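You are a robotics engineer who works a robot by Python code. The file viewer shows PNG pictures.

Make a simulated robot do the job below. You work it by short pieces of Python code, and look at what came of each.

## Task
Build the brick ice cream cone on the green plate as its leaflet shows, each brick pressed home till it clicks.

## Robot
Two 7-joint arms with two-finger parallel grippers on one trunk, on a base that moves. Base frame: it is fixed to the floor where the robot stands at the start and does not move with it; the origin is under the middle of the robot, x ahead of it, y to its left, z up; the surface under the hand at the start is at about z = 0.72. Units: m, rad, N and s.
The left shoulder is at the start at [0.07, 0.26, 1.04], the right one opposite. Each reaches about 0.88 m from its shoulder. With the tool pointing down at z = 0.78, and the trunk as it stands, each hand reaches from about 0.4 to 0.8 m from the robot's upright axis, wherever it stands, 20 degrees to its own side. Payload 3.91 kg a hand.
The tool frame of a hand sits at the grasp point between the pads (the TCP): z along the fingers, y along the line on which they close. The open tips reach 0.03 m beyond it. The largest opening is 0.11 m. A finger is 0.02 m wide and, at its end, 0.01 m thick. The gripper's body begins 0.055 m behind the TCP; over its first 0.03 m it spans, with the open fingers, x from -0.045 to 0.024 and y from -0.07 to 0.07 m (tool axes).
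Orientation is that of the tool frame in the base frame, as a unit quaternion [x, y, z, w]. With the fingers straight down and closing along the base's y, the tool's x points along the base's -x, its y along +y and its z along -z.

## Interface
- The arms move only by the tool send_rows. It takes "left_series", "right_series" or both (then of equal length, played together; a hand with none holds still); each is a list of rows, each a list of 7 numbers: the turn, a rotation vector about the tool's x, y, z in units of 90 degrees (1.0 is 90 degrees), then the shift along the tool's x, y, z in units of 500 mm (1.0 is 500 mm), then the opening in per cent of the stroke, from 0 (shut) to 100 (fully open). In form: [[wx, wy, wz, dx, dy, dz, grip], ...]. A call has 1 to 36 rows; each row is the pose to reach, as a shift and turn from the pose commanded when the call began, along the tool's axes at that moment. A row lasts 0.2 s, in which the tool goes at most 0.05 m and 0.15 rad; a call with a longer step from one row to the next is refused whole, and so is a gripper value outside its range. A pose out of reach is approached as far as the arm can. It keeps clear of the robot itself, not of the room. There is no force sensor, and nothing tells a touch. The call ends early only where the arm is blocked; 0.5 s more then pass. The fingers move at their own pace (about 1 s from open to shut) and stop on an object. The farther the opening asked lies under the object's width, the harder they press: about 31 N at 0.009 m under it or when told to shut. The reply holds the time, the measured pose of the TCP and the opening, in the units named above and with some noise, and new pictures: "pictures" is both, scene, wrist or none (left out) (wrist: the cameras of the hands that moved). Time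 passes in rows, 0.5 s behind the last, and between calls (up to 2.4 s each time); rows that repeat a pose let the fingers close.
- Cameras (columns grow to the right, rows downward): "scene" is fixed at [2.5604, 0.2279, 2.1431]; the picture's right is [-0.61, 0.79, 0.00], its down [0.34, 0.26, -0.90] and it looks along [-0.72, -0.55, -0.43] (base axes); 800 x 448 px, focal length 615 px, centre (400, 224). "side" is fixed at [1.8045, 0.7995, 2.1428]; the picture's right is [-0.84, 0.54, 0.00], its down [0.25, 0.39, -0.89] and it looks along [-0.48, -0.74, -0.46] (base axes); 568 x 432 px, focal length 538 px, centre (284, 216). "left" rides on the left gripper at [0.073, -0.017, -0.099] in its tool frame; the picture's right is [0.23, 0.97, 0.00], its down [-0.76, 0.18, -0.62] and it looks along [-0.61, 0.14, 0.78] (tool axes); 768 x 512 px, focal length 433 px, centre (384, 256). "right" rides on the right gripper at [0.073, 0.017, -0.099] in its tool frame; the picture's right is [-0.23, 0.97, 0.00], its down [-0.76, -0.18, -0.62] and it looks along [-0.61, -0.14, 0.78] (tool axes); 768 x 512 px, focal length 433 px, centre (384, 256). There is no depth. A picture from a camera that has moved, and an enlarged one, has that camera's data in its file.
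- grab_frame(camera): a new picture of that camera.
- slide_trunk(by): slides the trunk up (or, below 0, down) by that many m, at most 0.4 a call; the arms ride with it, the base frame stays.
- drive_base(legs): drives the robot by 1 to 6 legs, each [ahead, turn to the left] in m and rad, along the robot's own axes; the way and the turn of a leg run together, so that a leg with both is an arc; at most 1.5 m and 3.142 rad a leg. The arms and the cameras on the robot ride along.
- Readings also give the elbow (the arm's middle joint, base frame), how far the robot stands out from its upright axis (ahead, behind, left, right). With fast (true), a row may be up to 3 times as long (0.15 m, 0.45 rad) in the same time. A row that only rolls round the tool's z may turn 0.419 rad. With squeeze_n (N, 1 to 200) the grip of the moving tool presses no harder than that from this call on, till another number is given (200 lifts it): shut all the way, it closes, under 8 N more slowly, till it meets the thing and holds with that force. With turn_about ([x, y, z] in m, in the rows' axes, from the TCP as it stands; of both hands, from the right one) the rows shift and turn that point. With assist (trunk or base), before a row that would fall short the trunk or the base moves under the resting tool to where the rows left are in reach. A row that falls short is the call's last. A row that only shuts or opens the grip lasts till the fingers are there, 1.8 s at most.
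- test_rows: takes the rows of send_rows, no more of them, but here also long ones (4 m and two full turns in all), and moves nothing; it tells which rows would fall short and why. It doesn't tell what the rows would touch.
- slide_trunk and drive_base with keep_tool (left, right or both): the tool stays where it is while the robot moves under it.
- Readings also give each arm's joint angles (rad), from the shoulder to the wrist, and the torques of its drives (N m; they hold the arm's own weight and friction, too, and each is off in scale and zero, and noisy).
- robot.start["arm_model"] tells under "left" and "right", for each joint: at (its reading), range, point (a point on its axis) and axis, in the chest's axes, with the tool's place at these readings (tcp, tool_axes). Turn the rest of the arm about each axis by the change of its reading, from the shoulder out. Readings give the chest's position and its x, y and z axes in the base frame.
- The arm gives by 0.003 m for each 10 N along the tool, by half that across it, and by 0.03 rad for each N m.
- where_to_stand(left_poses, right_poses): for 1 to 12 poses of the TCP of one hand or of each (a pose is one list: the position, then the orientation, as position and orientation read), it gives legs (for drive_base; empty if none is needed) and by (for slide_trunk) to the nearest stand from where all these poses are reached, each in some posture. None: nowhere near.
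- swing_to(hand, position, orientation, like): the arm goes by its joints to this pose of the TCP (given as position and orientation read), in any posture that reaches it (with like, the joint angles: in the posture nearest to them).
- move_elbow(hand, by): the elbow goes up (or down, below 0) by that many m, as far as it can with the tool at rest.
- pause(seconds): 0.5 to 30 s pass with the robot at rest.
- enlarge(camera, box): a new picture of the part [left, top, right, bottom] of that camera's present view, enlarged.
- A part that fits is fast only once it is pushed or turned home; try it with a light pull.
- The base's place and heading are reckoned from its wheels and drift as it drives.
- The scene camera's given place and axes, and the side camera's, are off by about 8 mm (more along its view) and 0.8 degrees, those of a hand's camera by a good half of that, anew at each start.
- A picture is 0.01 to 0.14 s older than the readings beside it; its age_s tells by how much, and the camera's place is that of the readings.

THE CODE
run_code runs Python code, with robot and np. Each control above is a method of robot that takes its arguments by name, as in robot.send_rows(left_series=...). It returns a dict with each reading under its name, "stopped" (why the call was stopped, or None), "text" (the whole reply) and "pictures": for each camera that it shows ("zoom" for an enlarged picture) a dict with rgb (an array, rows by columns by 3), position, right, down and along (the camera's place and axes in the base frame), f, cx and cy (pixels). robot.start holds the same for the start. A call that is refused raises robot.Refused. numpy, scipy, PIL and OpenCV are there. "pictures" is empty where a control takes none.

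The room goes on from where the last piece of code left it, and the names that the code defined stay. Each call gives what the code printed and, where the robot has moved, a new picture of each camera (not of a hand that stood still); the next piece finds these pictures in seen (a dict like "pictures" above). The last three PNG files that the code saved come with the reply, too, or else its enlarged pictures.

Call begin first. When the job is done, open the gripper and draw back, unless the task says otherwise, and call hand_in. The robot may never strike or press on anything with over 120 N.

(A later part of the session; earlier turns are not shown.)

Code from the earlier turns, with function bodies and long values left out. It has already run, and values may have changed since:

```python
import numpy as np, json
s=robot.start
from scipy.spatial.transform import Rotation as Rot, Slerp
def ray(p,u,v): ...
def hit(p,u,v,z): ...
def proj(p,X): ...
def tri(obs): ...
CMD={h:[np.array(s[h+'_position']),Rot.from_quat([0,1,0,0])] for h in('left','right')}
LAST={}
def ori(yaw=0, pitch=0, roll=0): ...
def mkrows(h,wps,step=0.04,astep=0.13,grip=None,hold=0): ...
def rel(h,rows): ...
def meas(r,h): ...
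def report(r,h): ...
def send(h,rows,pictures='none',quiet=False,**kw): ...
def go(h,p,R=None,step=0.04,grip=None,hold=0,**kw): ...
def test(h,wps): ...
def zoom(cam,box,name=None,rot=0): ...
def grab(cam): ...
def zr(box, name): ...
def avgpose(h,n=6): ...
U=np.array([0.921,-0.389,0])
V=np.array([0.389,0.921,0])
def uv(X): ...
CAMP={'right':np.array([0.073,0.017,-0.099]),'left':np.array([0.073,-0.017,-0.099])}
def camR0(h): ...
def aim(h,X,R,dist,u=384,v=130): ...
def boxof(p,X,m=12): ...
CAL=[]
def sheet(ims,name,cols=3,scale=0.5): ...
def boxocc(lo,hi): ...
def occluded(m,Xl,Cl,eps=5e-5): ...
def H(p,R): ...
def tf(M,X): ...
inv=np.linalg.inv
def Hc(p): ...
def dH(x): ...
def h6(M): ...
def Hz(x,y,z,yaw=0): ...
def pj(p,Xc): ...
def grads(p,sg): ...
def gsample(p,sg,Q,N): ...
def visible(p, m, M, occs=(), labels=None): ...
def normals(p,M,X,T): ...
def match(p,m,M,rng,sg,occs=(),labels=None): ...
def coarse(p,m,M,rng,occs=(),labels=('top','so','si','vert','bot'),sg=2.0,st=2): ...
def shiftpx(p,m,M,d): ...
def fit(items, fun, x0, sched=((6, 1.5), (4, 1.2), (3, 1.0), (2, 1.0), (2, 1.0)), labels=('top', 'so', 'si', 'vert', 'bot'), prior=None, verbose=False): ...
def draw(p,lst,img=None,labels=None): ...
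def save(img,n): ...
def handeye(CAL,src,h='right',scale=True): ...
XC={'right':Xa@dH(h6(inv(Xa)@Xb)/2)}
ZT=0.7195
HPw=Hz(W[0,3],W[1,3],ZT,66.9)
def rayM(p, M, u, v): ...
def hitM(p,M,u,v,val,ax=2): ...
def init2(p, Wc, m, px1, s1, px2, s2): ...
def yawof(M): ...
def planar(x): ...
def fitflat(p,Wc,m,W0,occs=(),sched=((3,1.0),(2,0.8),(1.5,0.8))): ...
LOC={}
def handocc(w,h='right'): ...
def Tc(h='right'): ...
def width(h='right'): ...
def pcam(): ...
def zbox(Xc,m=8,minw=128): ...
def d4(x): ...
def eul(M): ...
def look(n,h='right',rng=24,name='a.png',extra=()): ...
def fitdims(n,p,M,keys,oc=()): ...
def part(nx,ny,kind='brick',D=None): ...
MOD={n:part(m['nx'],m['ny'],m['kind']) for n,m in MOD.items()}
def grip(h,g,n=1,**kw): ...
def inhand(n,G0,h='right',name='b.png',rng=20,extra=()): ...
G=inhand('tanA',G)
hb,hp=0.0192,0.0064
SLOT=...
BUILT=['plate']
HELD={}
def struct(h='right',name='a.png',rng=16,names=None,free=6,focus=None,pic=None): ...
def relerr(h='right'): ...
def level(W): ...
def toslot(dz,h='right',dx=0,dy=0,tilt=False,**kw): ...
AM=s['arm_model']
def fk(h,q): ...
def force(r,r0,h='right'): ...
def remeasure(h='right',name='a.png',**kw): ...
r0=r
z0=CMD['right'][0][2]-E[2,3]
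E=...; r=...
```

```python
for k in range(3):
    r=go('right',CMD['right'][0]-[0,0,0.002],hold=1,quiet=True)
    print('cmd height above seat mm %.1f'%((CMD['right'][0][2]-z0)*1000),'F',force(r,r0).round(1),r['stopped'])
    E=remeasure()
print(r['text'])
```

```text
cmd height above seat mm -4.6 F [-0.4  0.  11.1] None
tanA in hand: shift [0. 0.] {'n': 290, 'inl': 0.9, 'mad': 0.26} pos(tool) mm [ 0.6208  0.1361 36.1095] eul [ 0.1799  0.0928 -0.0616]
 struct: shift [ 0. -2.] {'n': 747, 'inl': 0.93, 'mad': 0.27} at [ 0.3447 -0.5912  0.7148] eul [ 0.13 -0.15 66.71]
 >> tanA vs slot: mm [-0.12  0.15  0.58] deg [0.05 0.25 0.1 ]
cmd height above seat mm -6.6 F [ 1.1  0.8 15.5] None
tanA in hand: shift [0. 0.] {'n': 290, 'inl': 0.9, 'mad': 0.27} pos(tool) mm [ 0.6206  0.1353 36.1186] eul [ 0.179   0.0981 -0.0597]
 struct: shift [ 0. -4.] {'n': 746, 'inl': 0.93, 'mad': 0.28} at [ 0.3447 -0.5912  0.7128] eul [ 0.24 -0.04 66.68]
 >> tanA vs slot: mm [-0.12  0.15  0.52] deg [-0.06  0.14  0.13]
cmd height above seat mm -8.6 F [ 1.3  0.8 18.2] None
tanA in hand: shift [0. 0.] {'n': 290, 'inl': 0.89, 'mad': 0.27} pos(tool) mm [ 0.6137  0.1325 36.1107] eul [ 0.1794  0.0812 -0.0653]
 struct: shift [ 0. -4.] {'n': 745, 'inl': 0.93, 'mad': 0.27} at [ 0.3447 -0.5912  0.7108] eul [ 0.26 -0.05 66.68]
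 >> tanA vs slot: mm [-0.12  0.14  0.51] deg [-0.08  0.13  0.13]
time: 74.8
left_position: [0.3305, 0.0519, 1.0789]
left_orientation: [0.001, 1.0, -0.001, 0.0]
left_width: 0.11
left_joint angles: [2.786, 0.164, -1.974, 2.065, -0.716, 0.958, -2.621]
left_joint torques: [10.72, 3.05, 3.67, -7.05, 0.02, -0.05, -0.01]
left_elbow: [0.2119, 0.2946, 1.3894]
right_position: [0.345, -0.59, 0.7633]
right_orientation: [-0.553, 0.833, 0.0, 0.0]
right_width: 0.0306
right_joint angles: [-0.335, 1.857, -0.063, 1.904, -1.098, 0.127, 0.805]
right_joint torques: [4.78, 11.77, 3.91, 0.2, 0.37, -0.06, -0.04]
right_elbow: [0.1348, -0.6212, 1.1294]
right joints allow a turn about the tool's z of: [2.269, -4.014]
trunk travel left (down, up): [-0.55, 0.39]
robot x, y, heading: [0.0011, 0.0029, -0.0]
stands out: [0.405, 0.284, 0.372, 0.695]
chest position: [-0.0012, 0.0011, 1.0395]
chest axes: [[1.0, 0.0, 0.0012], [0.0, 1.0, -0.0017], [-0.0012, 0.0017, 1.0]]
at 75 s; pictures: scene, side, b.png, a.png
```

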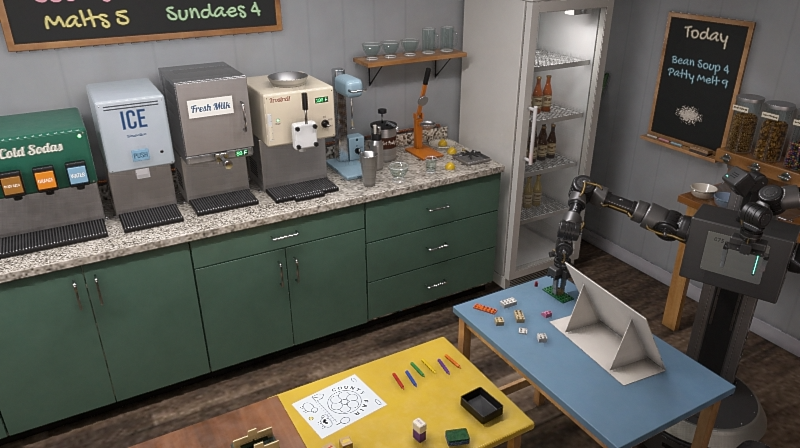

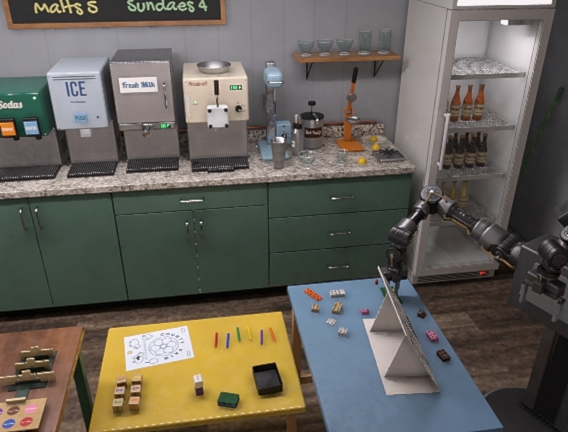

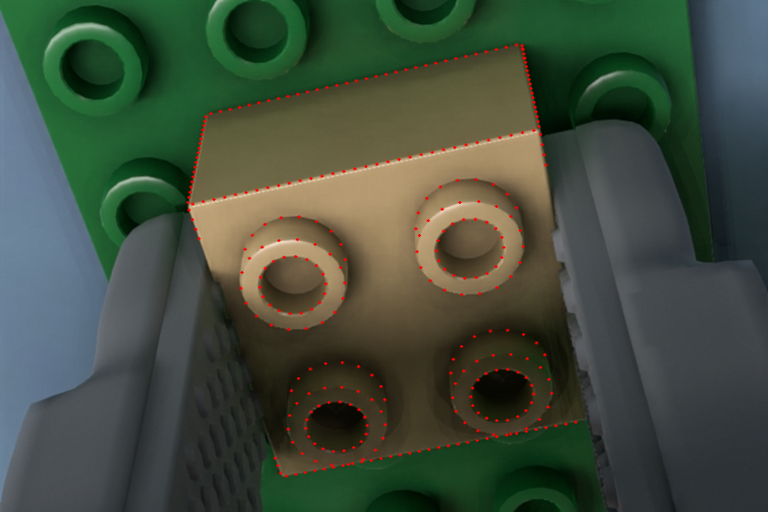

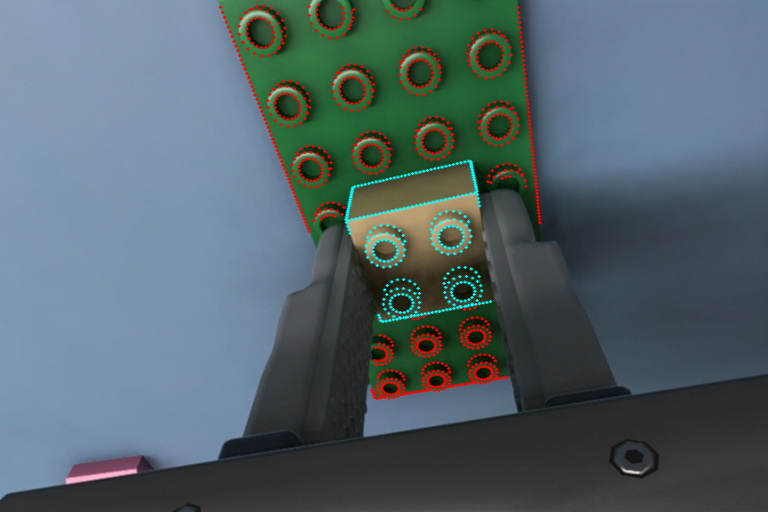

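```python
for k in range(4):
    r=go('right',CMD['right'][0]-[0,0,0.002],hold=1,quiet=True)
    print('cmd height above seat mm %.1f'%((CMD['right'][0][2]-z0)*1000),'F',force(r,r0).round(1),r['stopped'])
    E=remeasure()
    if r['stopped']: break
```

```text
cmd height above seat mm -10.6 F [-0.7 -0.7 22.5] None
tanA in hand: shift [0. 0.] {'n': 290, 'inl': 0.9, 'mad': 0.25} pos(tool) mm [ 0.6081  0.1267 36.1141] eul [ 0.1567  0.0694 -0.0783]
 struct: shift [ 0. -4.] {'n': 745, 'inl': 0.93, 'mad': 0.28} at [ 0.3447 -0.5912  0.7088] eul [ 0.24 -0.08 66.68]
 >> tanA vs slot: mm [-0.11  0.13  0.5 ] deg [-0.09  0.15  0.11]
cmd height above seat mm -12.6 F [-0.6 -0.3 27.4] None
tanA in hand: shift [0. 0.] {'n': 291, 'inl': 0.88, 'mad': 0.26} pos(tool) mm [ 0.6038  0.1479 36.0458] eul [ 0.2301 -0.0379 -0.0693]
 struct: shift [ 0. -4.] {'n': 745, 'inl': 0.93, 'mad': 0.25} at [ 0.3447 -0.5912  0.7069] eul [ 0.3  -0.19 66.69]
 >> tanA vs slot: mm [-0.13  0.13  0.52] deg [-0.07  0.15  0.11]
cmd height above seat mm -14.6 F [-2.3 -0.  34. ] None
tanA in hand: shift [0. 4.] {'n': 292, 'inl': 0.89, 'mad': 0.25} pos(tool) mm [ 0.6995  0.1672 34.9197] eul [ 0.2607 -0.3365 -0.0815]
 struct: shift [ 0. -2.] {'n': 741, 'inl': 0.93, 'mad': 0.26} at [ 0.3447 -0.5912  0.706 ] eul [ 0.35 -0.49 66.68]
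 >> tanA vs slot: mm [-0.13  0.14  0.54] deg [-0.09  0.15  0.11]
cmd height above seat mm -16.6 F [-1.7  0.1 38.1] None
tanA in hand: shift [0. 0.] {'n': 292, 'inl': 0.88, 'mad': 0.24} pos(tool) mm [ 0.7172  0.1789 34.8398] eul [ 0.3145 -0.3049 -0.0563]
 struct: shift [ 0. -4.] {'n': 739, 'inl': 0.93, 'mad': 0.27} at [ 0.3447 -0.5912  0.7041] eul [ 0.37 -0.48 66.67]
 >> tanA vs slot: mm [-0.14  0.15  0.49] deg [-0.06  0.18  0.14]
at 77 s; pictures: scene, side, b.png, a.png
```

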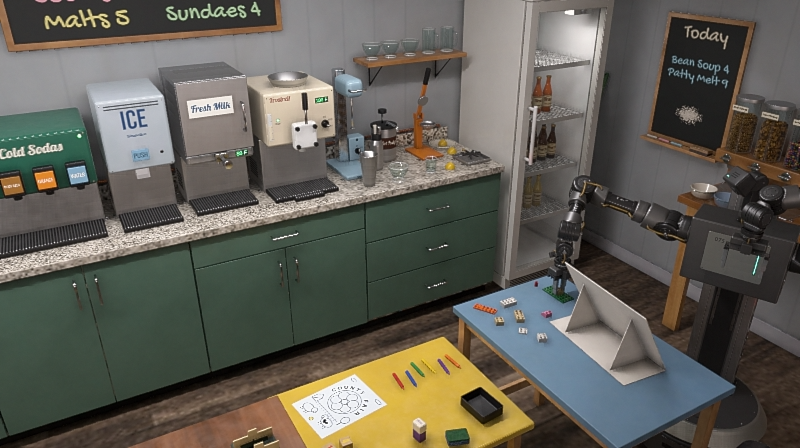

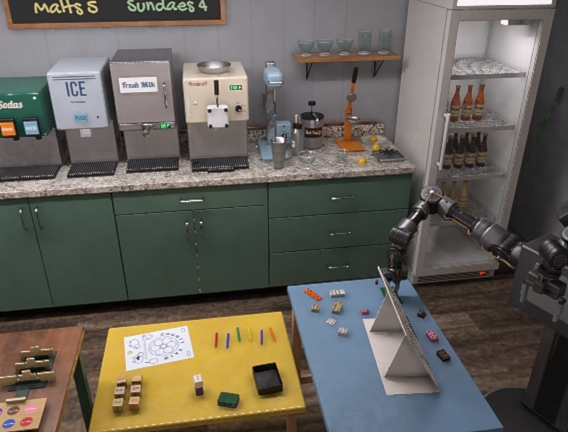

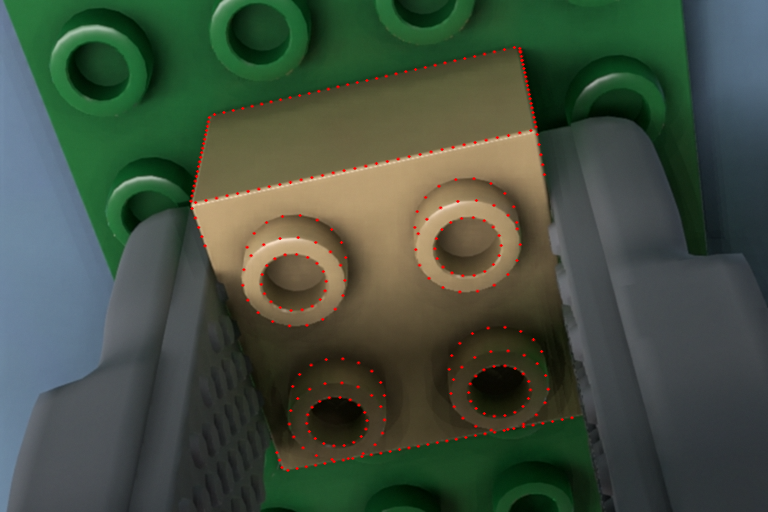

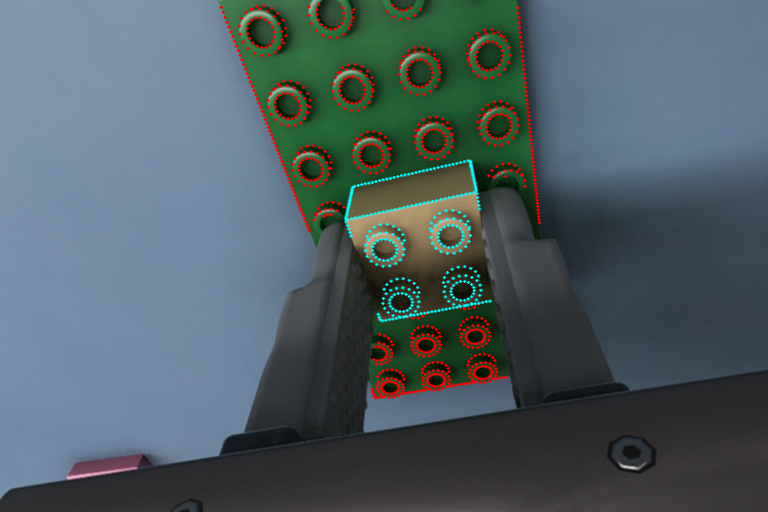

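```python
def release(h='right',op=42,up=0.03):
    n,G=HELD[h]
    r=grip(h,op,quiet=True);del HELD[h];BUILT.append(n)
    return go(h,CMD[h][0]+[0,0,up],step=0.01)
zs=z0-0.0012+0.0003
r=go('right',np.r_[CMD['right'][0][:2],zs],step=0.005,hold=1);print(force(r,r0).round(1));E=remeasure()
r=release(up=0.05)
struct()
PCw=LOC['plate'][:3,3]
R=ori(67,45);T=aim('right',PCw+[0,0,0.012],R,0.21,384,200);print(T,uv(T),T+R.apply(CAMP['right']))
test('right',[(T+[0,0,0.04],R),(T,R)])
```

```text
right t=77.9 pos [ 0.3436 -0.5907  0.7611] err(mm) [-1.3173  0.059  -0.4684] rot err(deg) [0.03 0.16 0.29] w 0.0304 stopped None
[ 0.9 -0.3 -0.5]
tanA in hand: shift [0. 0.] {'n': 292, 'inl': 0.89, 'mad': 0.2} pos(tool) mm [ 0.7216  0.176  34.8005] eul [ 0.3128 -0.2994 -0.0727]
 struct: shift [ 0. 16.] {'n': 752, 'inl': 0.33, 'mad': 1.1} at [ 0.3458 -0.59    0.7117] eul [-0.4   0.09 66.54]
 >> tanA vs slot: mm [-1.84  0.56  8.69] deg [ 0.72 -0.39  0.26]
right t=80.1 pos [ 0.3436 -0.5914  0.8111] err(mm) [-1.3173 -0.641  -0.4684] rot err(deg) [0.03 0.16 0.29] w 0.0464 stopped None
 struct: shift [-2.  8.] {'n': 1415, 'inl': 0.96, 'mad': 0.27} at [ 0.3449 -0.592   0.7202] eul [ 0.09  0.01 66.67]
[ 0.3064 -0.6629  0.7661] [ 0.5401 -0.4913  0.7661] [ 0.2432 -0.7682  0.7844]
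every row is in reach
at 80 s; pictures: scene, right, left, side, b.png, a.png
```

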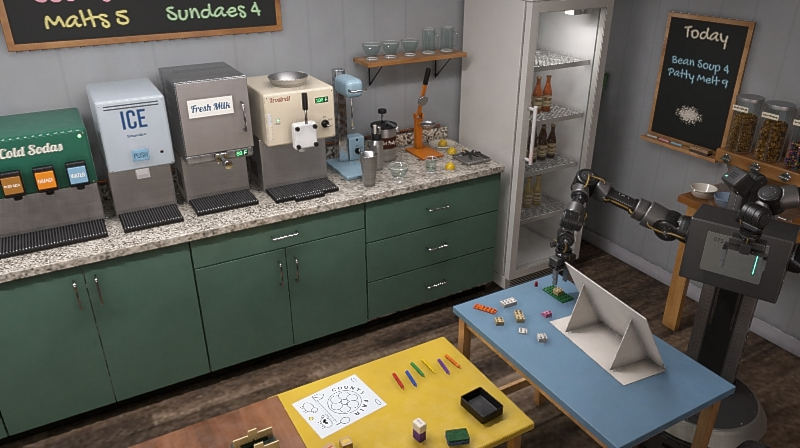

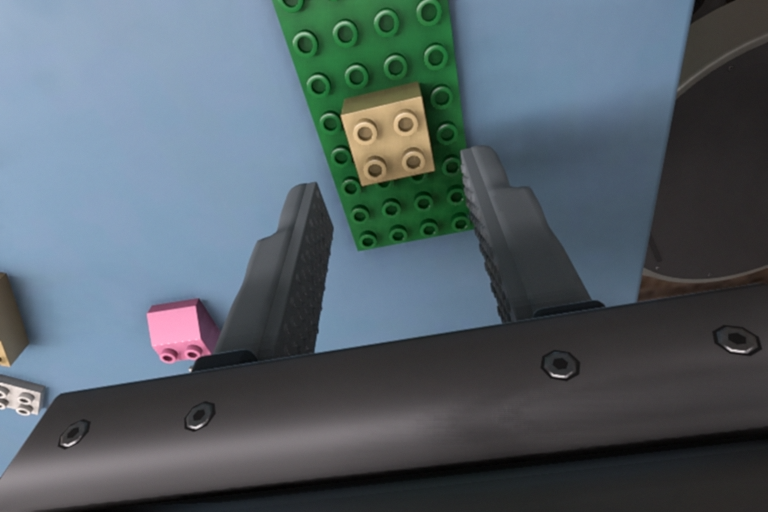

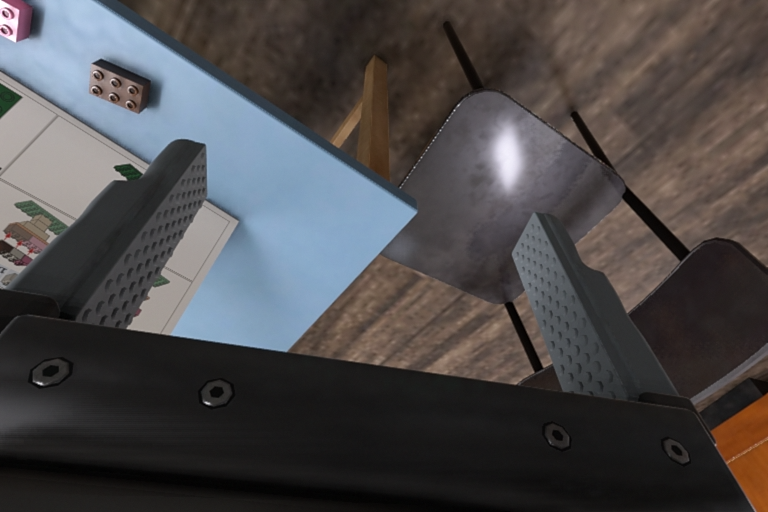

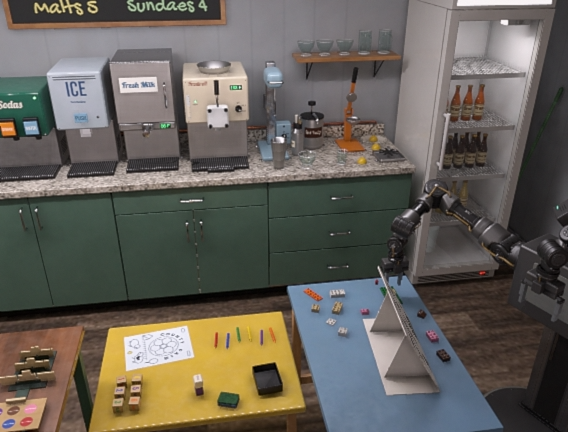

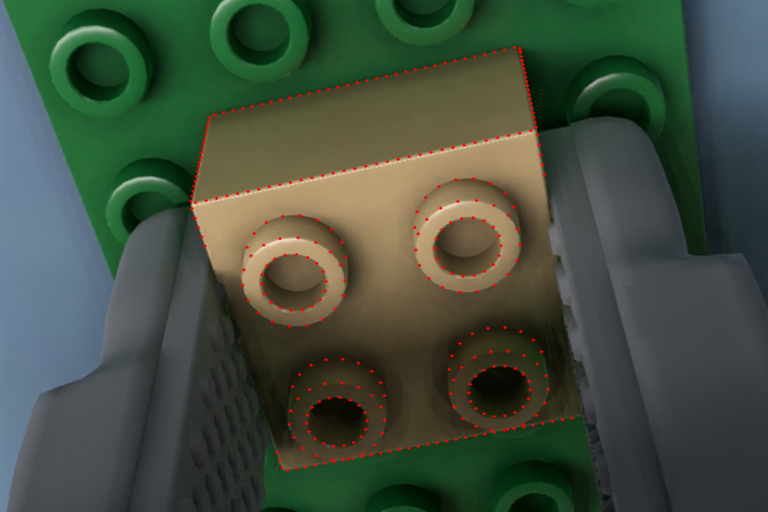

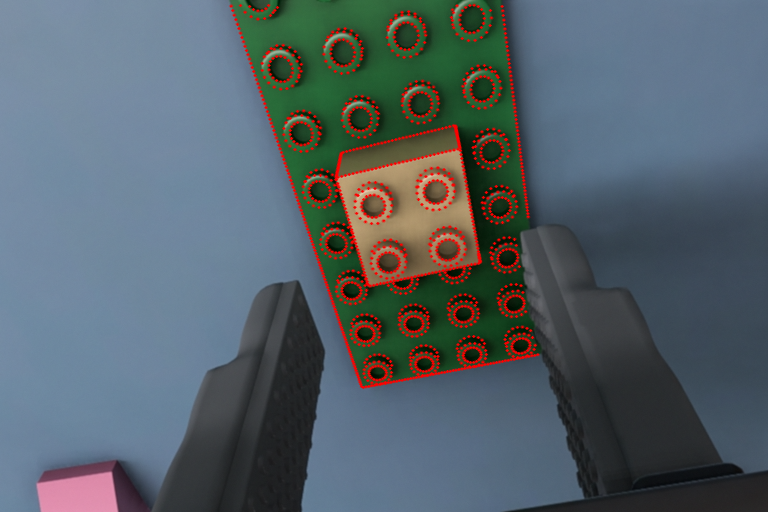

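```python
T=T+[0,0,0.012]
r=send('right',mkrows('right',[(T+[0,0,0.04],R),(T,R)],step=0.03,hold=2))
struct(rng=24)
def seam(n,h='right',name='b.png',ref=None,free=4):
    # fit part n and the parts under it separately in one picture
    Wc=Tc(h)@XC[h];M=inv(Wc)@LOC['plate'];oc0=handocc(width(h),h)
    pts=tf(M@SLOT[n],MOD[n]['X']);p=zoom(h,zbox(pts,25))
    names=ref or [k for k in BUILT if k!=n];al=names+[n]
    its=[(p,MOD[k],oc0+[(MOD[j],M@SLOT[j]) for j in BUILT if j!=k]) for k in al]
    piv=SLOT[n];pi_=inv(piv)
    f=(lambda x:Hz(0,0,x[0])) if free==1 else (lambda x:dH(np.r_[0,0,x[0],x[1],x[2],0]))
    K=1 if free==1 else 3
    fun=lambda x:[M@piv@dH(x[:6])@pi_@SLOT[k] for k in names]+[M@piv@dH(x[:6])@f(x[6:])]
    x,info=fit(its,fun,np.zeros(6+K),sched=((8,1.6),(5,1.2),(3,1),(2,1),(2,1)))
    print(' seam',n,info,'dz mm %.2f'%(x[6]*1000),'tilt deg',np.degrees(x[7:]).round(2))
    save(draw(p,[(m,Mk,oc,(255,0,0)) for (p_,m,oc),Mk in zip(its,fun(x))]),name);save(np.rot90(p['rgb'],2).copy(),'c.png')
    return x
x=seam('tanA')
```

```text
right t=82.6 pos [ 0.3059 -0.6621  0.7774] err(mm) [-0.4946  0.7975 -0.6512] rot err(deg) [-0.02 -0.02  0.03] w 0.0464 stopped None
 struct: shift [2. 6.] {'n': 1475, 'inl': 0.72, 'mad': 0.59} at [ 0.3454 -0.5908  0.7207] eul [ 0.23 -0.09 66.96]
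 seam tanA {'n': 1223, 'inl': 0.7, 'mad': 0.64} dz mm 0.11 tilt deg [ 0.12 -0.37]
at 83 s; pictures: scene, right, side, a.png, b.png, c.png
```

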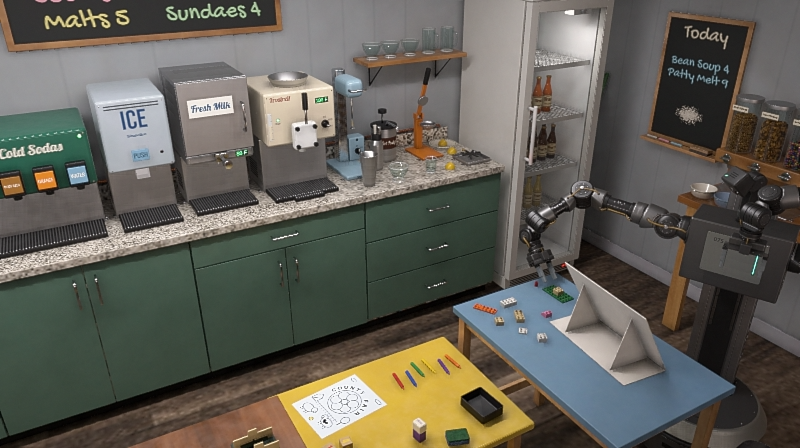

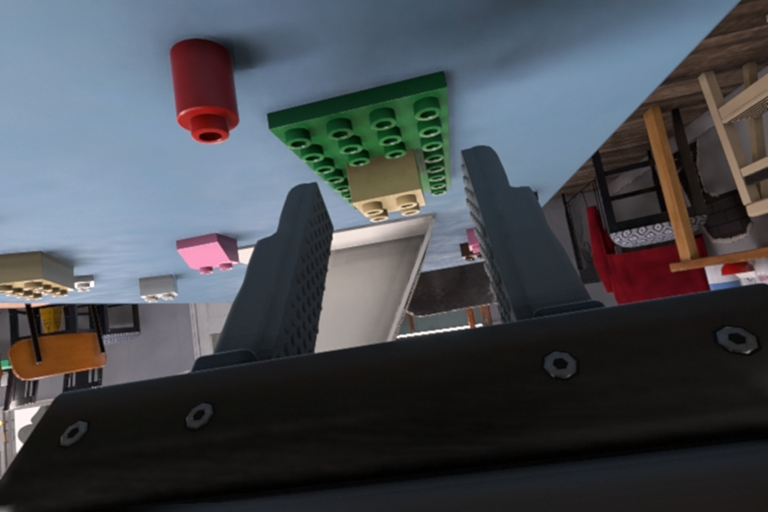

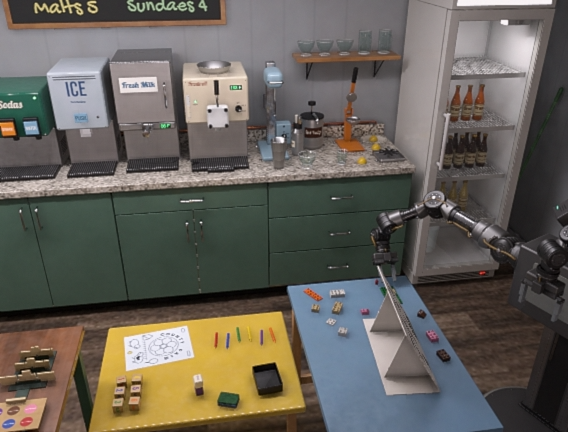

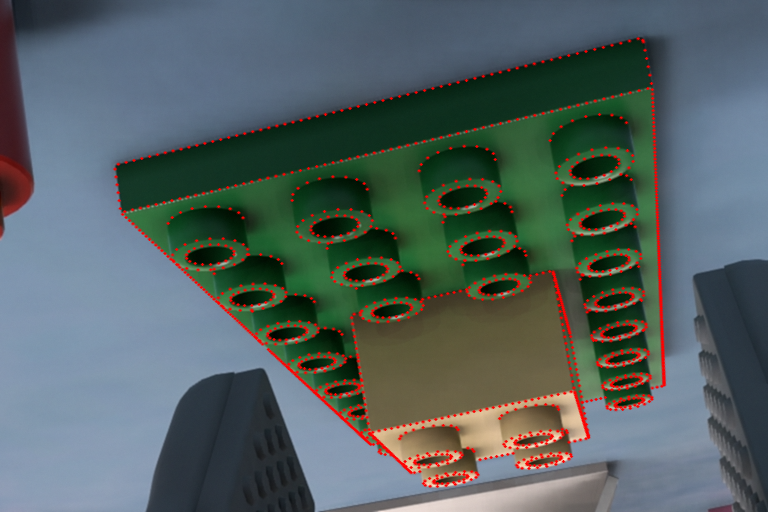

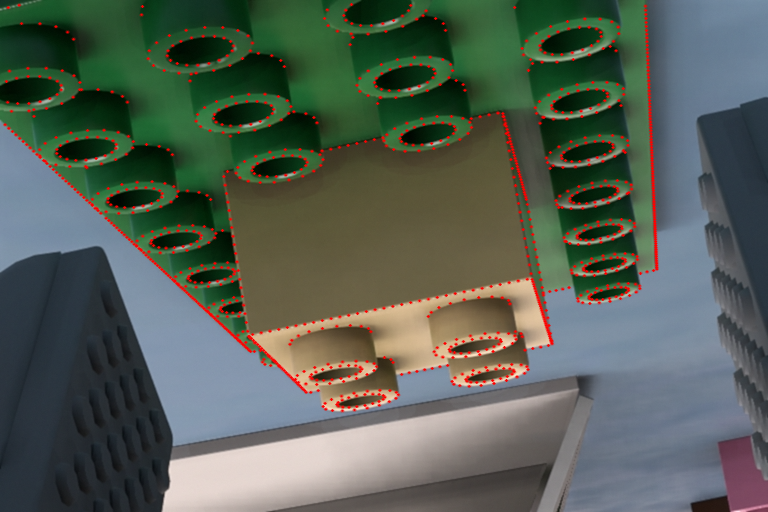

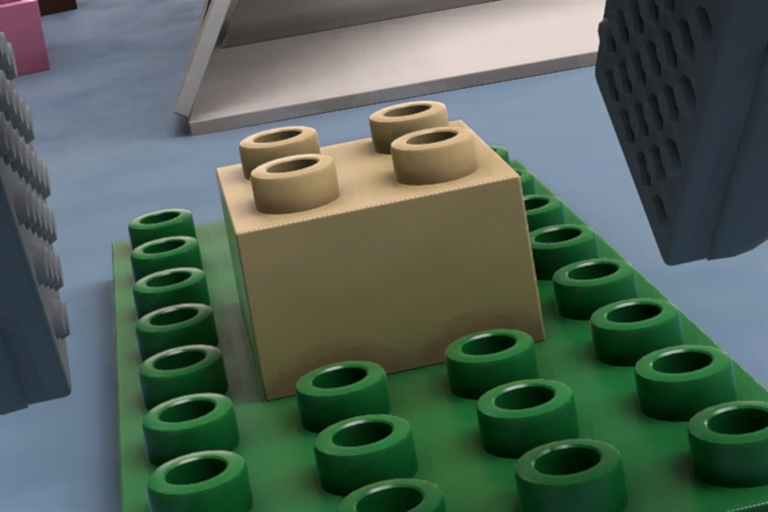

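```python
r=send('right',mkrows('right',[(T+[0,0,0.05],R),((0.36,-0.66,0.90),ori(67))],step=0.04))
def P7(p,R): return [float(x) for x in list(p)+list(R.as_quat())]
far=[P7((*LOC[n][:2,3],z),ori(y)) for n,y in(('tanB',44.2),('tan24',37.6),('orange',96.6),('whiteP',114.2)) for z in(0.75,0.87)]
pl=[P7((*LOC['plate'][:2,3],z),ori(67)) for z in(0.77,0.92)]
w=robot.where_to_stand(right_poses=far+pl);print(w['text'])
w=robot.where_to_stand(right_poses=far);print(w['text'])
for n,y in(('tanB',44.2),('tan24',37.6),('orange',96.6),('white24',153.6)):
    print(n);test('right',[((*LOC[n][:2,3],0.755),ori(y))])
```

```text
right t=84.9 pos [ 0.3593 -0.6605  0.8998] err(mm) [-0.7 -0.5 -0.2] rot err(deg) [-0.13  0.19 -0.16] w 0.0464 stopped None
legs: [[0.0, -0.321], [0.2372, 0.0], [0.0, 0.583]]
by: 0.0
legs: [[0.0, -0.588], [0.2704, 0.0], [0.0, 0.588]]
by: 0.0
tanB
right hand would fall short: row 1 (row 1: joint 1 at its end (1 is at the shoulder); short by 0.133 m and 0.157 rad; no clear posture reaches the last pose from here; it does with the base 0.2 m ahead and 0.0 to the left; with assist the robot looks for a place from which the rows are in reach)
tan24
right hand would fall short: row 1 (row 1: joint 1 at its end (1 is at the shoulder); short by 0.045 m and 0.07 rad; another posture of the arm reaches the last pose; with assist the robot looks for a place from which the rows are in reach)
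orange
right hand would fall short: row 1 (row 1: joint 1 at its end (1 is at the shoulder); short by 0.133 m and 0.192 rad; no clear posture reaches the last pose from here; it does with the base 0.2 m ahead and 0.0 to the left and the trunk moved by -0.15; with assist the robot looks for a place from which the rows are in reach)
white24
right hand would fall short: row 1 (row 1: joint 1 at its end (1 is at the shoulder); short by 0.032 m and 0.192 rad; another posture of the arm reaches the last pose; with assist the robot looks for a place from which the rows are in reach)
at 85 s; pictures: scene, right, side
```

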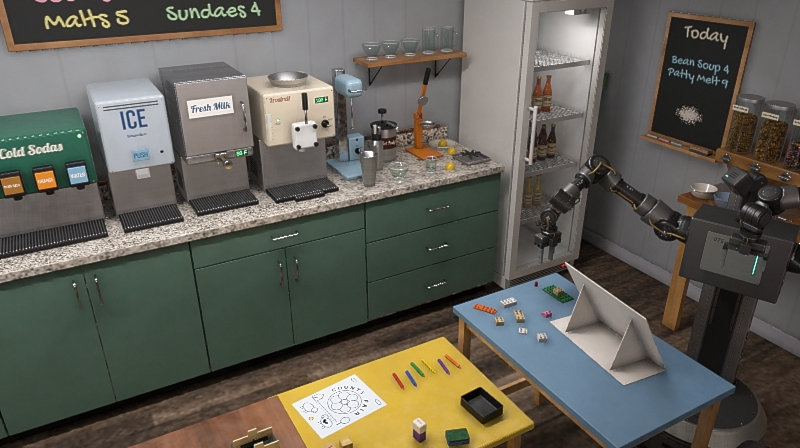

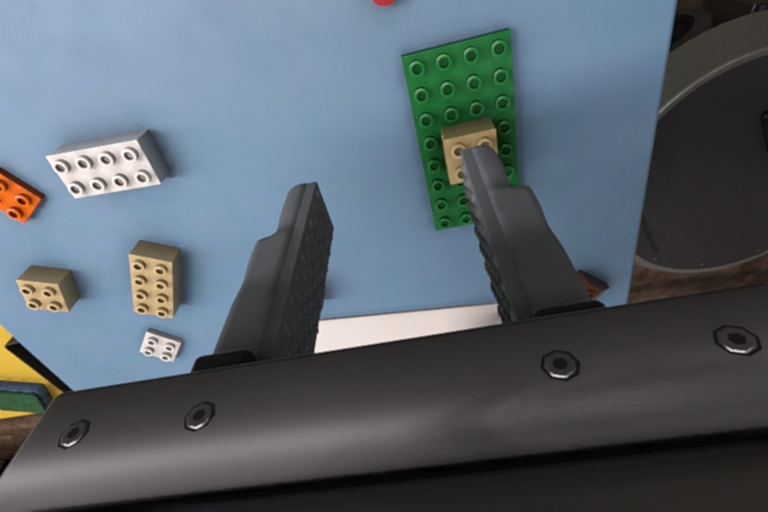

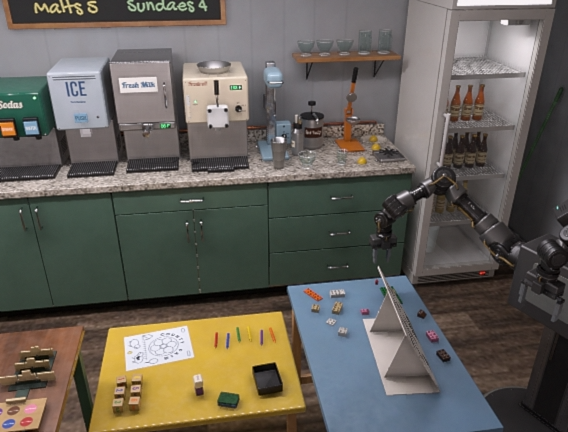

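```python
sc_=grab('scene');sd_=grab('side')
for n,(u,v,z_) in dict(fr1=(506,288,0),fr2=(580,262,0),ct1=(500,175+0,0.92),ct2=(200,245,0.92),yt1=(444,336,.72),yt2=(278,397,.72),yt3=(534,425,.72),wall1=(600,258,0),wall2=(800,385,0),leg=(668,329,0),side_tab=(680,200,.85),t1=(454,307,.72),t2=(556,273,.72)).items():
    X=hit(sc_,u,v,z_);print(n,X.round(2),uv(X).round(2))
zoom('scene',[400,150,800,374],'a.png')
c=CAL[14];print([uv(hitM(c['full'],c['W'],*q,ZT)).round(3) for q in((250,0),(163,256))])
print(zoom('side',[200,150,568,432],'b.png')['f'])
```

```text
fr1 [-0.64 -1.33  0.  ] [-0.07 -1.48  0.  ]
fr2 [-1.27 -1.08  0.  ] [-0.75 -1.49  0.  ]
ct1 [-0.3  -1.26  0.92] [ 0.22 -1.28  0.92]
ct2 [ 1.22 -1.88  0.92] [ 1.85 -1.25  0.92]
yt1 [ 0.9  -0.83  0.72] [ 1.15 -0.41  0.72]
yt2 [ 1.52 -1.08  0.72] [ 1.82 -0.4   0.72]
yt3 [ 1.12 -0.34  0.72] [1.16 0.12 0.72]
wall1 [-1.42 -0.99  0.  ] [-0.92 -1.47  0.  ]
wall2 [-0.71  0.35  0.  ] [-0.79  0.04  0.  ]
leg [-0.81 -0.34  0.  ] [-0.61 -0.63  0.  ]
side_tab [-0.71 -0.41  0.85] [-0.5  -0.66  0.85]
t1 [ 0.7  -0.91  0.72] [ 1.   -0.56  0.72]
t2 [ 0.18 -0.69  0.72] [ 0.43 -0.56  0.72]
[array([ 0.46 , -0.558,  0.72 ]), array([ 0.697, -0.56 ,  0.72 ])]
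824.3
at 85 s; pictures: a.png, b.png
```

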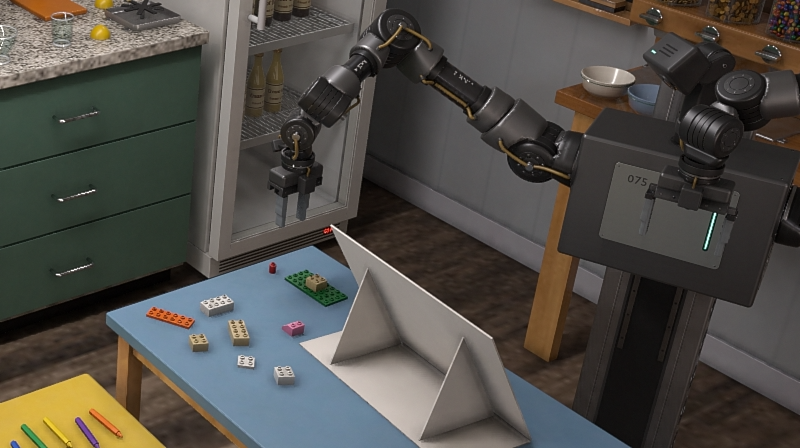

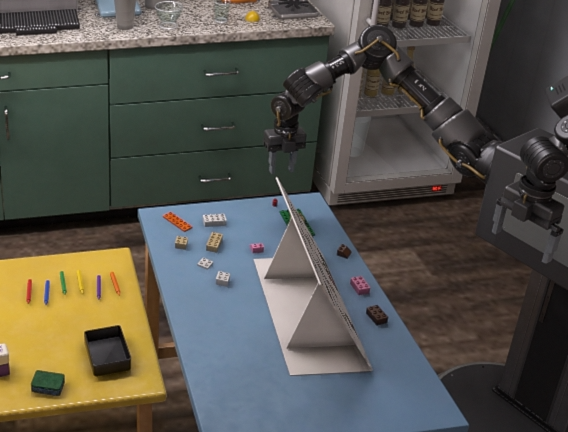

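```python
r=test('left',[((0.25,0.33,1.10),ori(20))])
r=go('left',(0.25,0.33,1.10),ori(20))
r=go('right',(0.30,-0.60,0.95),ori(67))
def Hbase(r):
    x,y,a=r['robot x, y, heading'];return Hz(x,y,0,np.degrees(a))
def drive(legs,**kw):
    r0=LAST['r'];r=robot.drive_base(legs=legs,**kw);LAST['r']=r
    D=Hbase(r)@inv(Hbase(r0))
    for h in CMD:
        if kw.get('keep_tool') in(h,'both'): CMD[h]=list(meas(r,h))
        else:
            T=D@Tc(h);CMD[h]=[T[:3,3],Rot.from_matrix(T[:3,:3])]
        report(r,h)
    print(r['robot x, y, heading'],r['stands out'],r['stopped']);return r
def trunk(by,**kw):
    r0=LAST['r'];r=robot.slide_trunk(by=by,**kw);LAST['r']=r
    dz=r0['trunk travel left (down, up)'][1]-r['trunk travel left (down, up)'][1]
    for h in CMD:
        if kw.get('keep_tool') not in(h,'both'): CMD[h][0]=CMD[h][0]+[0,0,by]
        report(r,h)
    print(r['chest position'],r['stopped']);return r
r=trunk(0.12)
r=drive([[0,-0.349],[0.234,0],[0,0.349]])
print(r['text'])
```

```text
left hand would fall short: row 1 (row 1: joint 1, 5 at its end (1 is at the shoulder); short by 0.018 m and 0.017 rad; another posture of the arm reaches the last pose; with assist the robot looks for a place from which the rows are in reach)
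left t=87.1 pos [0.2557 0.3105 1.0977] err(mm) [  5.7 -19.5  -2.3] rot err(deg) [-0.34 -0.06 -1.36] w 0.11 stopped None
right t=88.2 pos [ 0.2984 -0.5988  0.9509] err(mm) [-1.6  1.2  0.9] rot err(deg) [-0.   0.  -0.1] w 0.0464 stopped None
left t=90.3 pos [0.256  0.3098 1.217 ] err(mm) [  6.  -20.2  -3. ] rot err(deg) [-0.34 -0.06 -1.36] w 0.11 stopped None
right t=90.3 pos [ 0.2999 -0.5995  1.068 ] err(mm) [-0.1  0.5 -2. ] rot err(deg) [-0.13  0.19 -0.1 ] w 0.0464 stopped None
[0.0001, 0.0, 1.1609] None
left t=94.6 pos [0.4806 0.2322 1.2174] err(mm) [  3.873  -18.2509  -2.6   ] rot err(deg) [-0.02  0.11 -1.3 ] w 0.11 stopped None
right t=94.6 pos [ 0.5229 -0.6766  1.0695] err(mm) [-2.897   2.9986 -0.5   ] rot err(deg) [-0.13  0.19 -0.04] w 0.0464 stopped None
[0.2275, -0.0764, -0.001] [0.36, 0.284, 0.604, 0.685] None
time: 94.6
left_position: [0.4806, 0.2322, 1.2174]
left_orientation: [-0.162, 0.987, 0.0, -0.001]
left_width: 0.11
left_joint angles: [2.96, 0.871, -1.88, 2.426, -1.459, 1.157, -2.909]
left_joint torques: [5.52, -9.54, 3.82, -6.89, -0.07, -0.1, -0.05]
left_elbow: [0.3507, 0.4531, 1.4214]
right_position: [0.5229, -0.6766, 1.0695]
right_orientation: [-0.551, 0.834, 0.0, -0.002]
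right_width: 0.0464
right_joint angles: [0.173, 2.236, -0.346, 1.983, -1.171, 0.543, 0.749]
right_joint torques: [7.85, 15.4, 7.53, -2.21, -0.04, -0.1, 0.06]
right_elbow: [0.2841, -0.6435, 1.3864]
trunk travel left (down, up): [-0.671, 0.269]
robot x, y, heading: [0.2275, -0.0764, -0.001]
stands out: [0.36, 0.284, 0.604, 0.685]
chest position: [0.2253, -0.0793, 1.1609]
chest axes: [[1.0, -0.0001, -0.0003], [0.0001, 1.0, -0.0002], [0.0003, 0.0002, 1.0]]
at 95 s; pictures: scene, right, left, side
```

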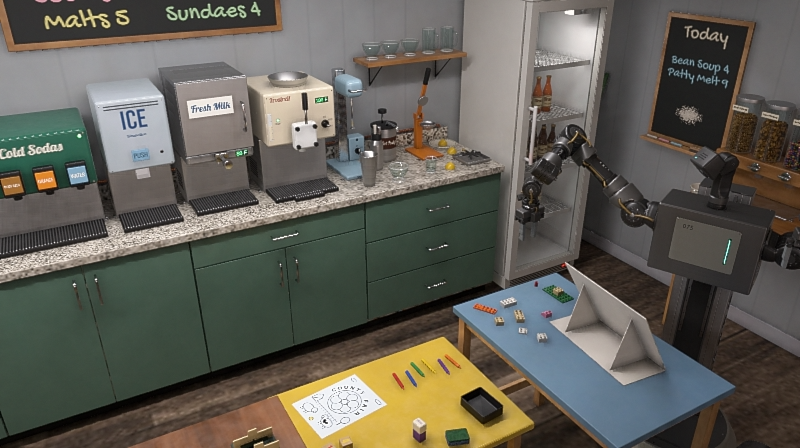

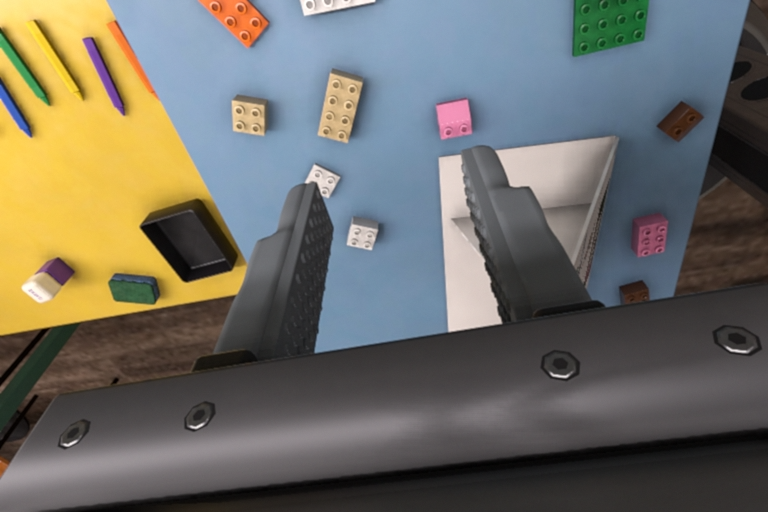

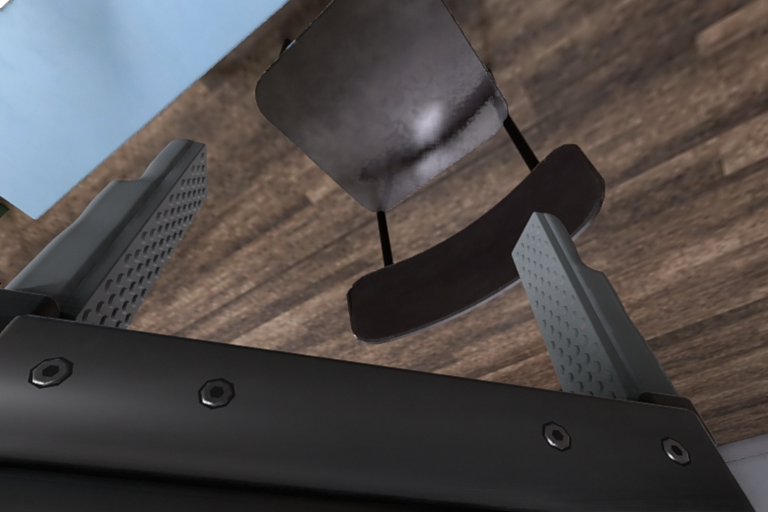

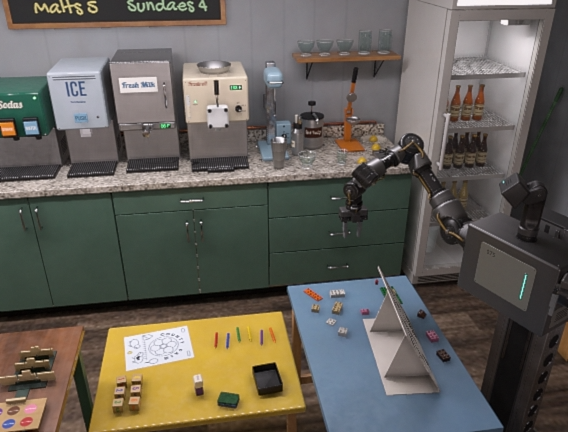

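```python
CMD['left']=list(meas(r,'left'))
r=grip('right',100)
p=grab('right');Wc=Tc()@XC['right']
OV=(p,Wc)
img=draw(p,[(MOD[n],inv(Wc)@W,(),(255,0,0)) for n,W in LOC.items() if n not in('tanA',)],labels=('top','vert','bot'))
z1=zoom('right',[590,80,768,320],'b.png');z2=zoom('right',[290,150,440,260],'c.png');save(img,'a.png')
```

```text
right t=95.6 pos [ 0.5243 -0.6767  1.0701] err(mm) [-1.497   2.8986  0.1   ] rot err(deg) [-0.13  0.19 -0.04] w 0.11 stopped None
at 96 s; pictures: scene, right, side, b.png, c.png, a.png
```

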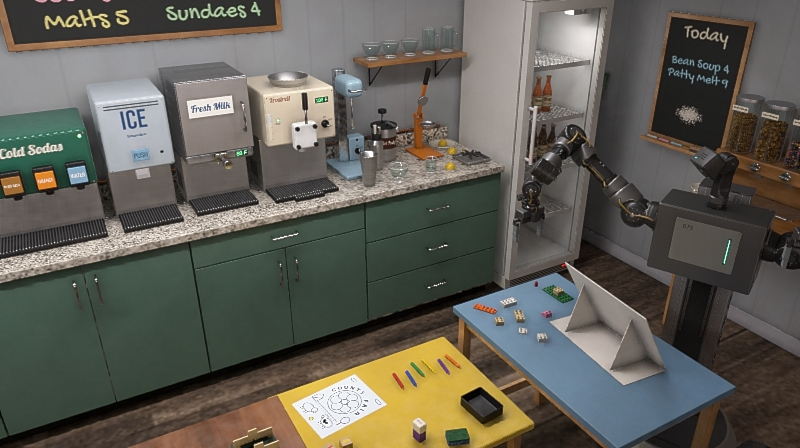

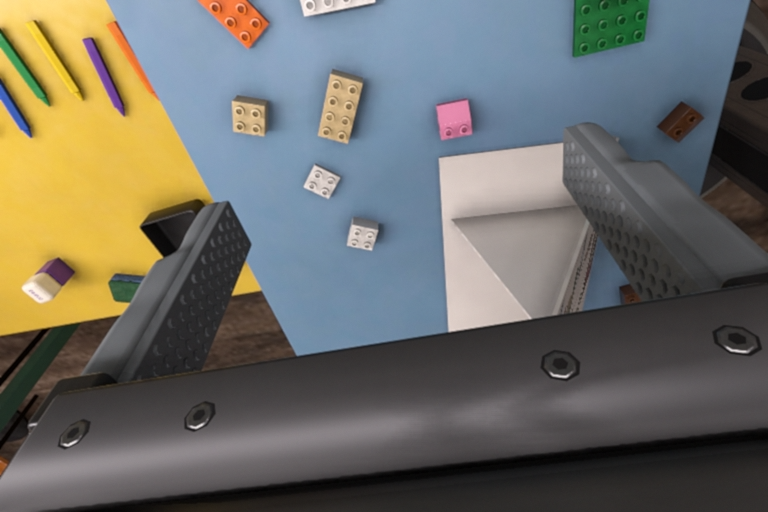

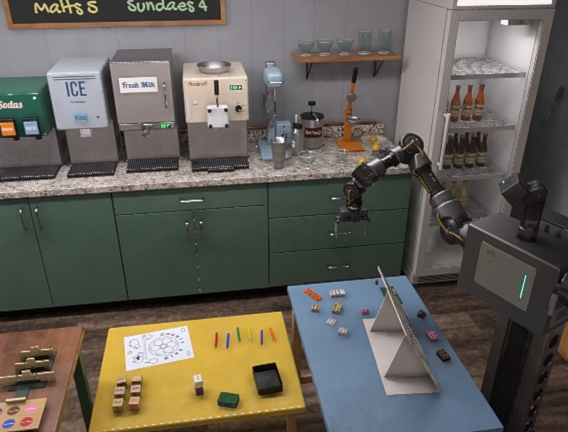

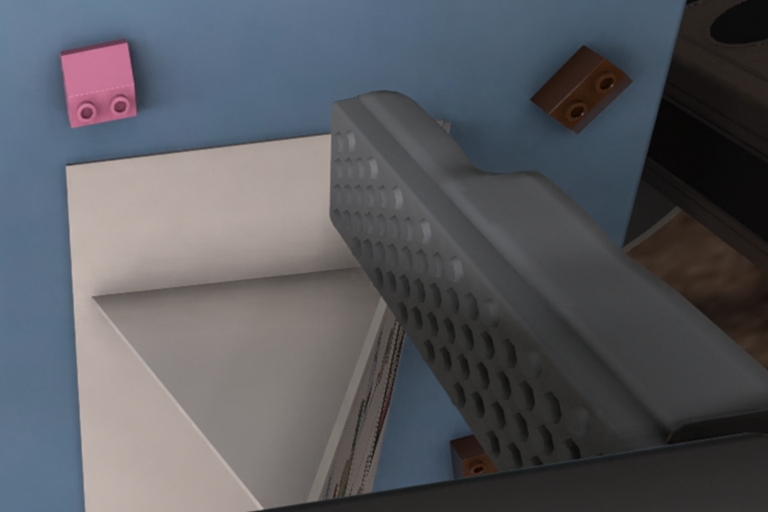

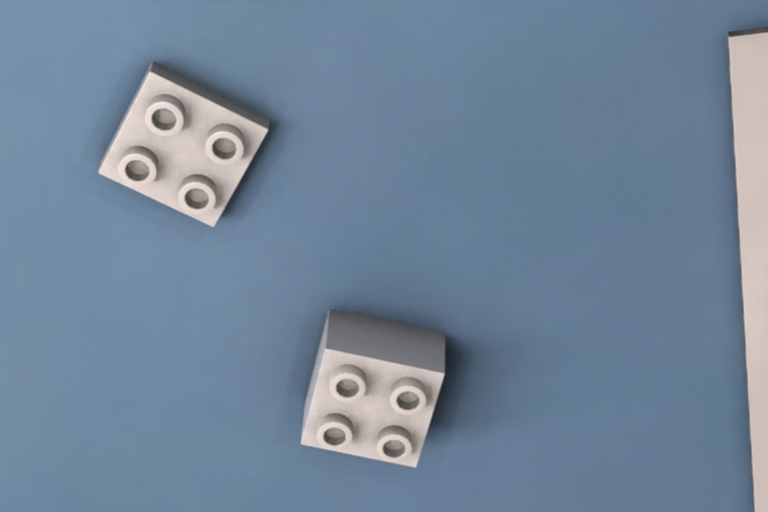

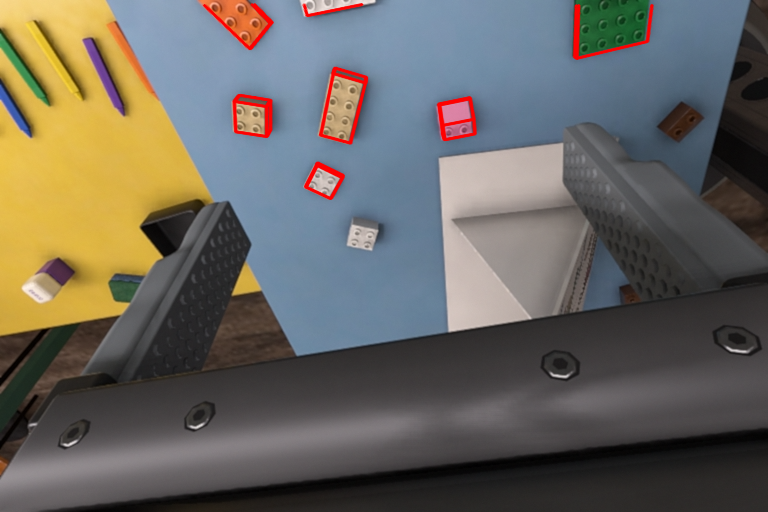

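```python
W0=init2(z2,Wc,MOD['white22'],(348,386),(-.5,-.5),(394,446),(.5,.5))
LOC['white22'],info=fitflat(z2,Wc,MOD['white22'],W0);print('white22',LOC['white22'][:3,3],uv(LOC['white22'][:3,3]),yawof(LOC['white22']),info)
for sg in(1,-1):
    W0=init2(z1,Wc,MOD['brownS'],(576,111),(-.5,.5*sg),(606,82),(-.5,-.5*sg))
    W,info=fitflat(z1,Wc,MOD['brownS'],W0);print('brownS',sg,W[:3,3],uv(W[:3,3]),yawof(W),info)
    if sg==1 or info['inl']>bi: LOC['brownS']=W;bi=info['inl']
A=0.5289*U-0.2526*V+[0,0,ZT];B=0.7212*U-0.2723*V+[0,0,ZT];LD=(B-A)/np.linalg.norm(B-A);LN=np.cross([0,0,1],LD)
def onside(o,d): return o+d*((A-o)@LN)/(d@LN)
for q in((447,122),(308,500),(322,500)): print('edge',uv(onside(*rayM(z1,Wc,*q))))
for c,q in((sc_,(565.6,262.5)),(sd_,(378.5,265))): print('top',uv(onside(*ray(c,*q))))
for c,q in((sc_,(551,321.5)),): print('check rear corner',uv(hit(c,*q,ZT)))
g=LOC['tanB'];print(g[:3,3])
r=test('right',[((g[0,3],g[1,3],0.95),ori(44.2)),((g[0,3],g[1,3],0.755),ori(44.2)),((g[0,3],g[1,3],0.90),ori(44.2)),((0.345,-0.591,0.90),ori(67)),((0.345,-0.591,0.76),ori(67))])
```

```text
white22 [ 0.6898 -0.5066  0.7195] [ 0.8324 -0.1983  0.7195] 38.847964263537044 {'n': 393, 'inl': 0.95, 'mad': 0.36}
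brownS 1 [ 0.3415 -0.4315  0.7195] [ 0.4824 -0.2646  0.7195] -65.7925563913253 {'n': 283, 'inl': 0.55, 'mad': 0.45}
brownS -1 [ 0.3348 -0.4168  0.7195] [ 0.4705 -0.2536  0.7195] 114.29626123954577 {'n': 317, 'inl': 0.77, 'mad': 0.36}
edge [ 0.5342 -0.2531  0.7249]
edge [ 0.6751 -0.2675  0.9693]
edge [ 0.6711 -0.2671  0.9698]
top [ 0.6968 -0.2697  0.9909]
top [ 0.6677 -0.2667  0.9914]
check rear corner [ 0.7202 -0.2833  0.7195]
[ 0.6891 -0.6899  0.7195]
right hand would fall short: row 2, 4 (row 2: joint 1 at its end (1 is at the shoulder); short by 0.028 m and 0.0 rad; another posture of the arm reaches the last pose; with assist the robot looks for a place from which the rows are in reach)
at 96 s; pictures: scene, side
```

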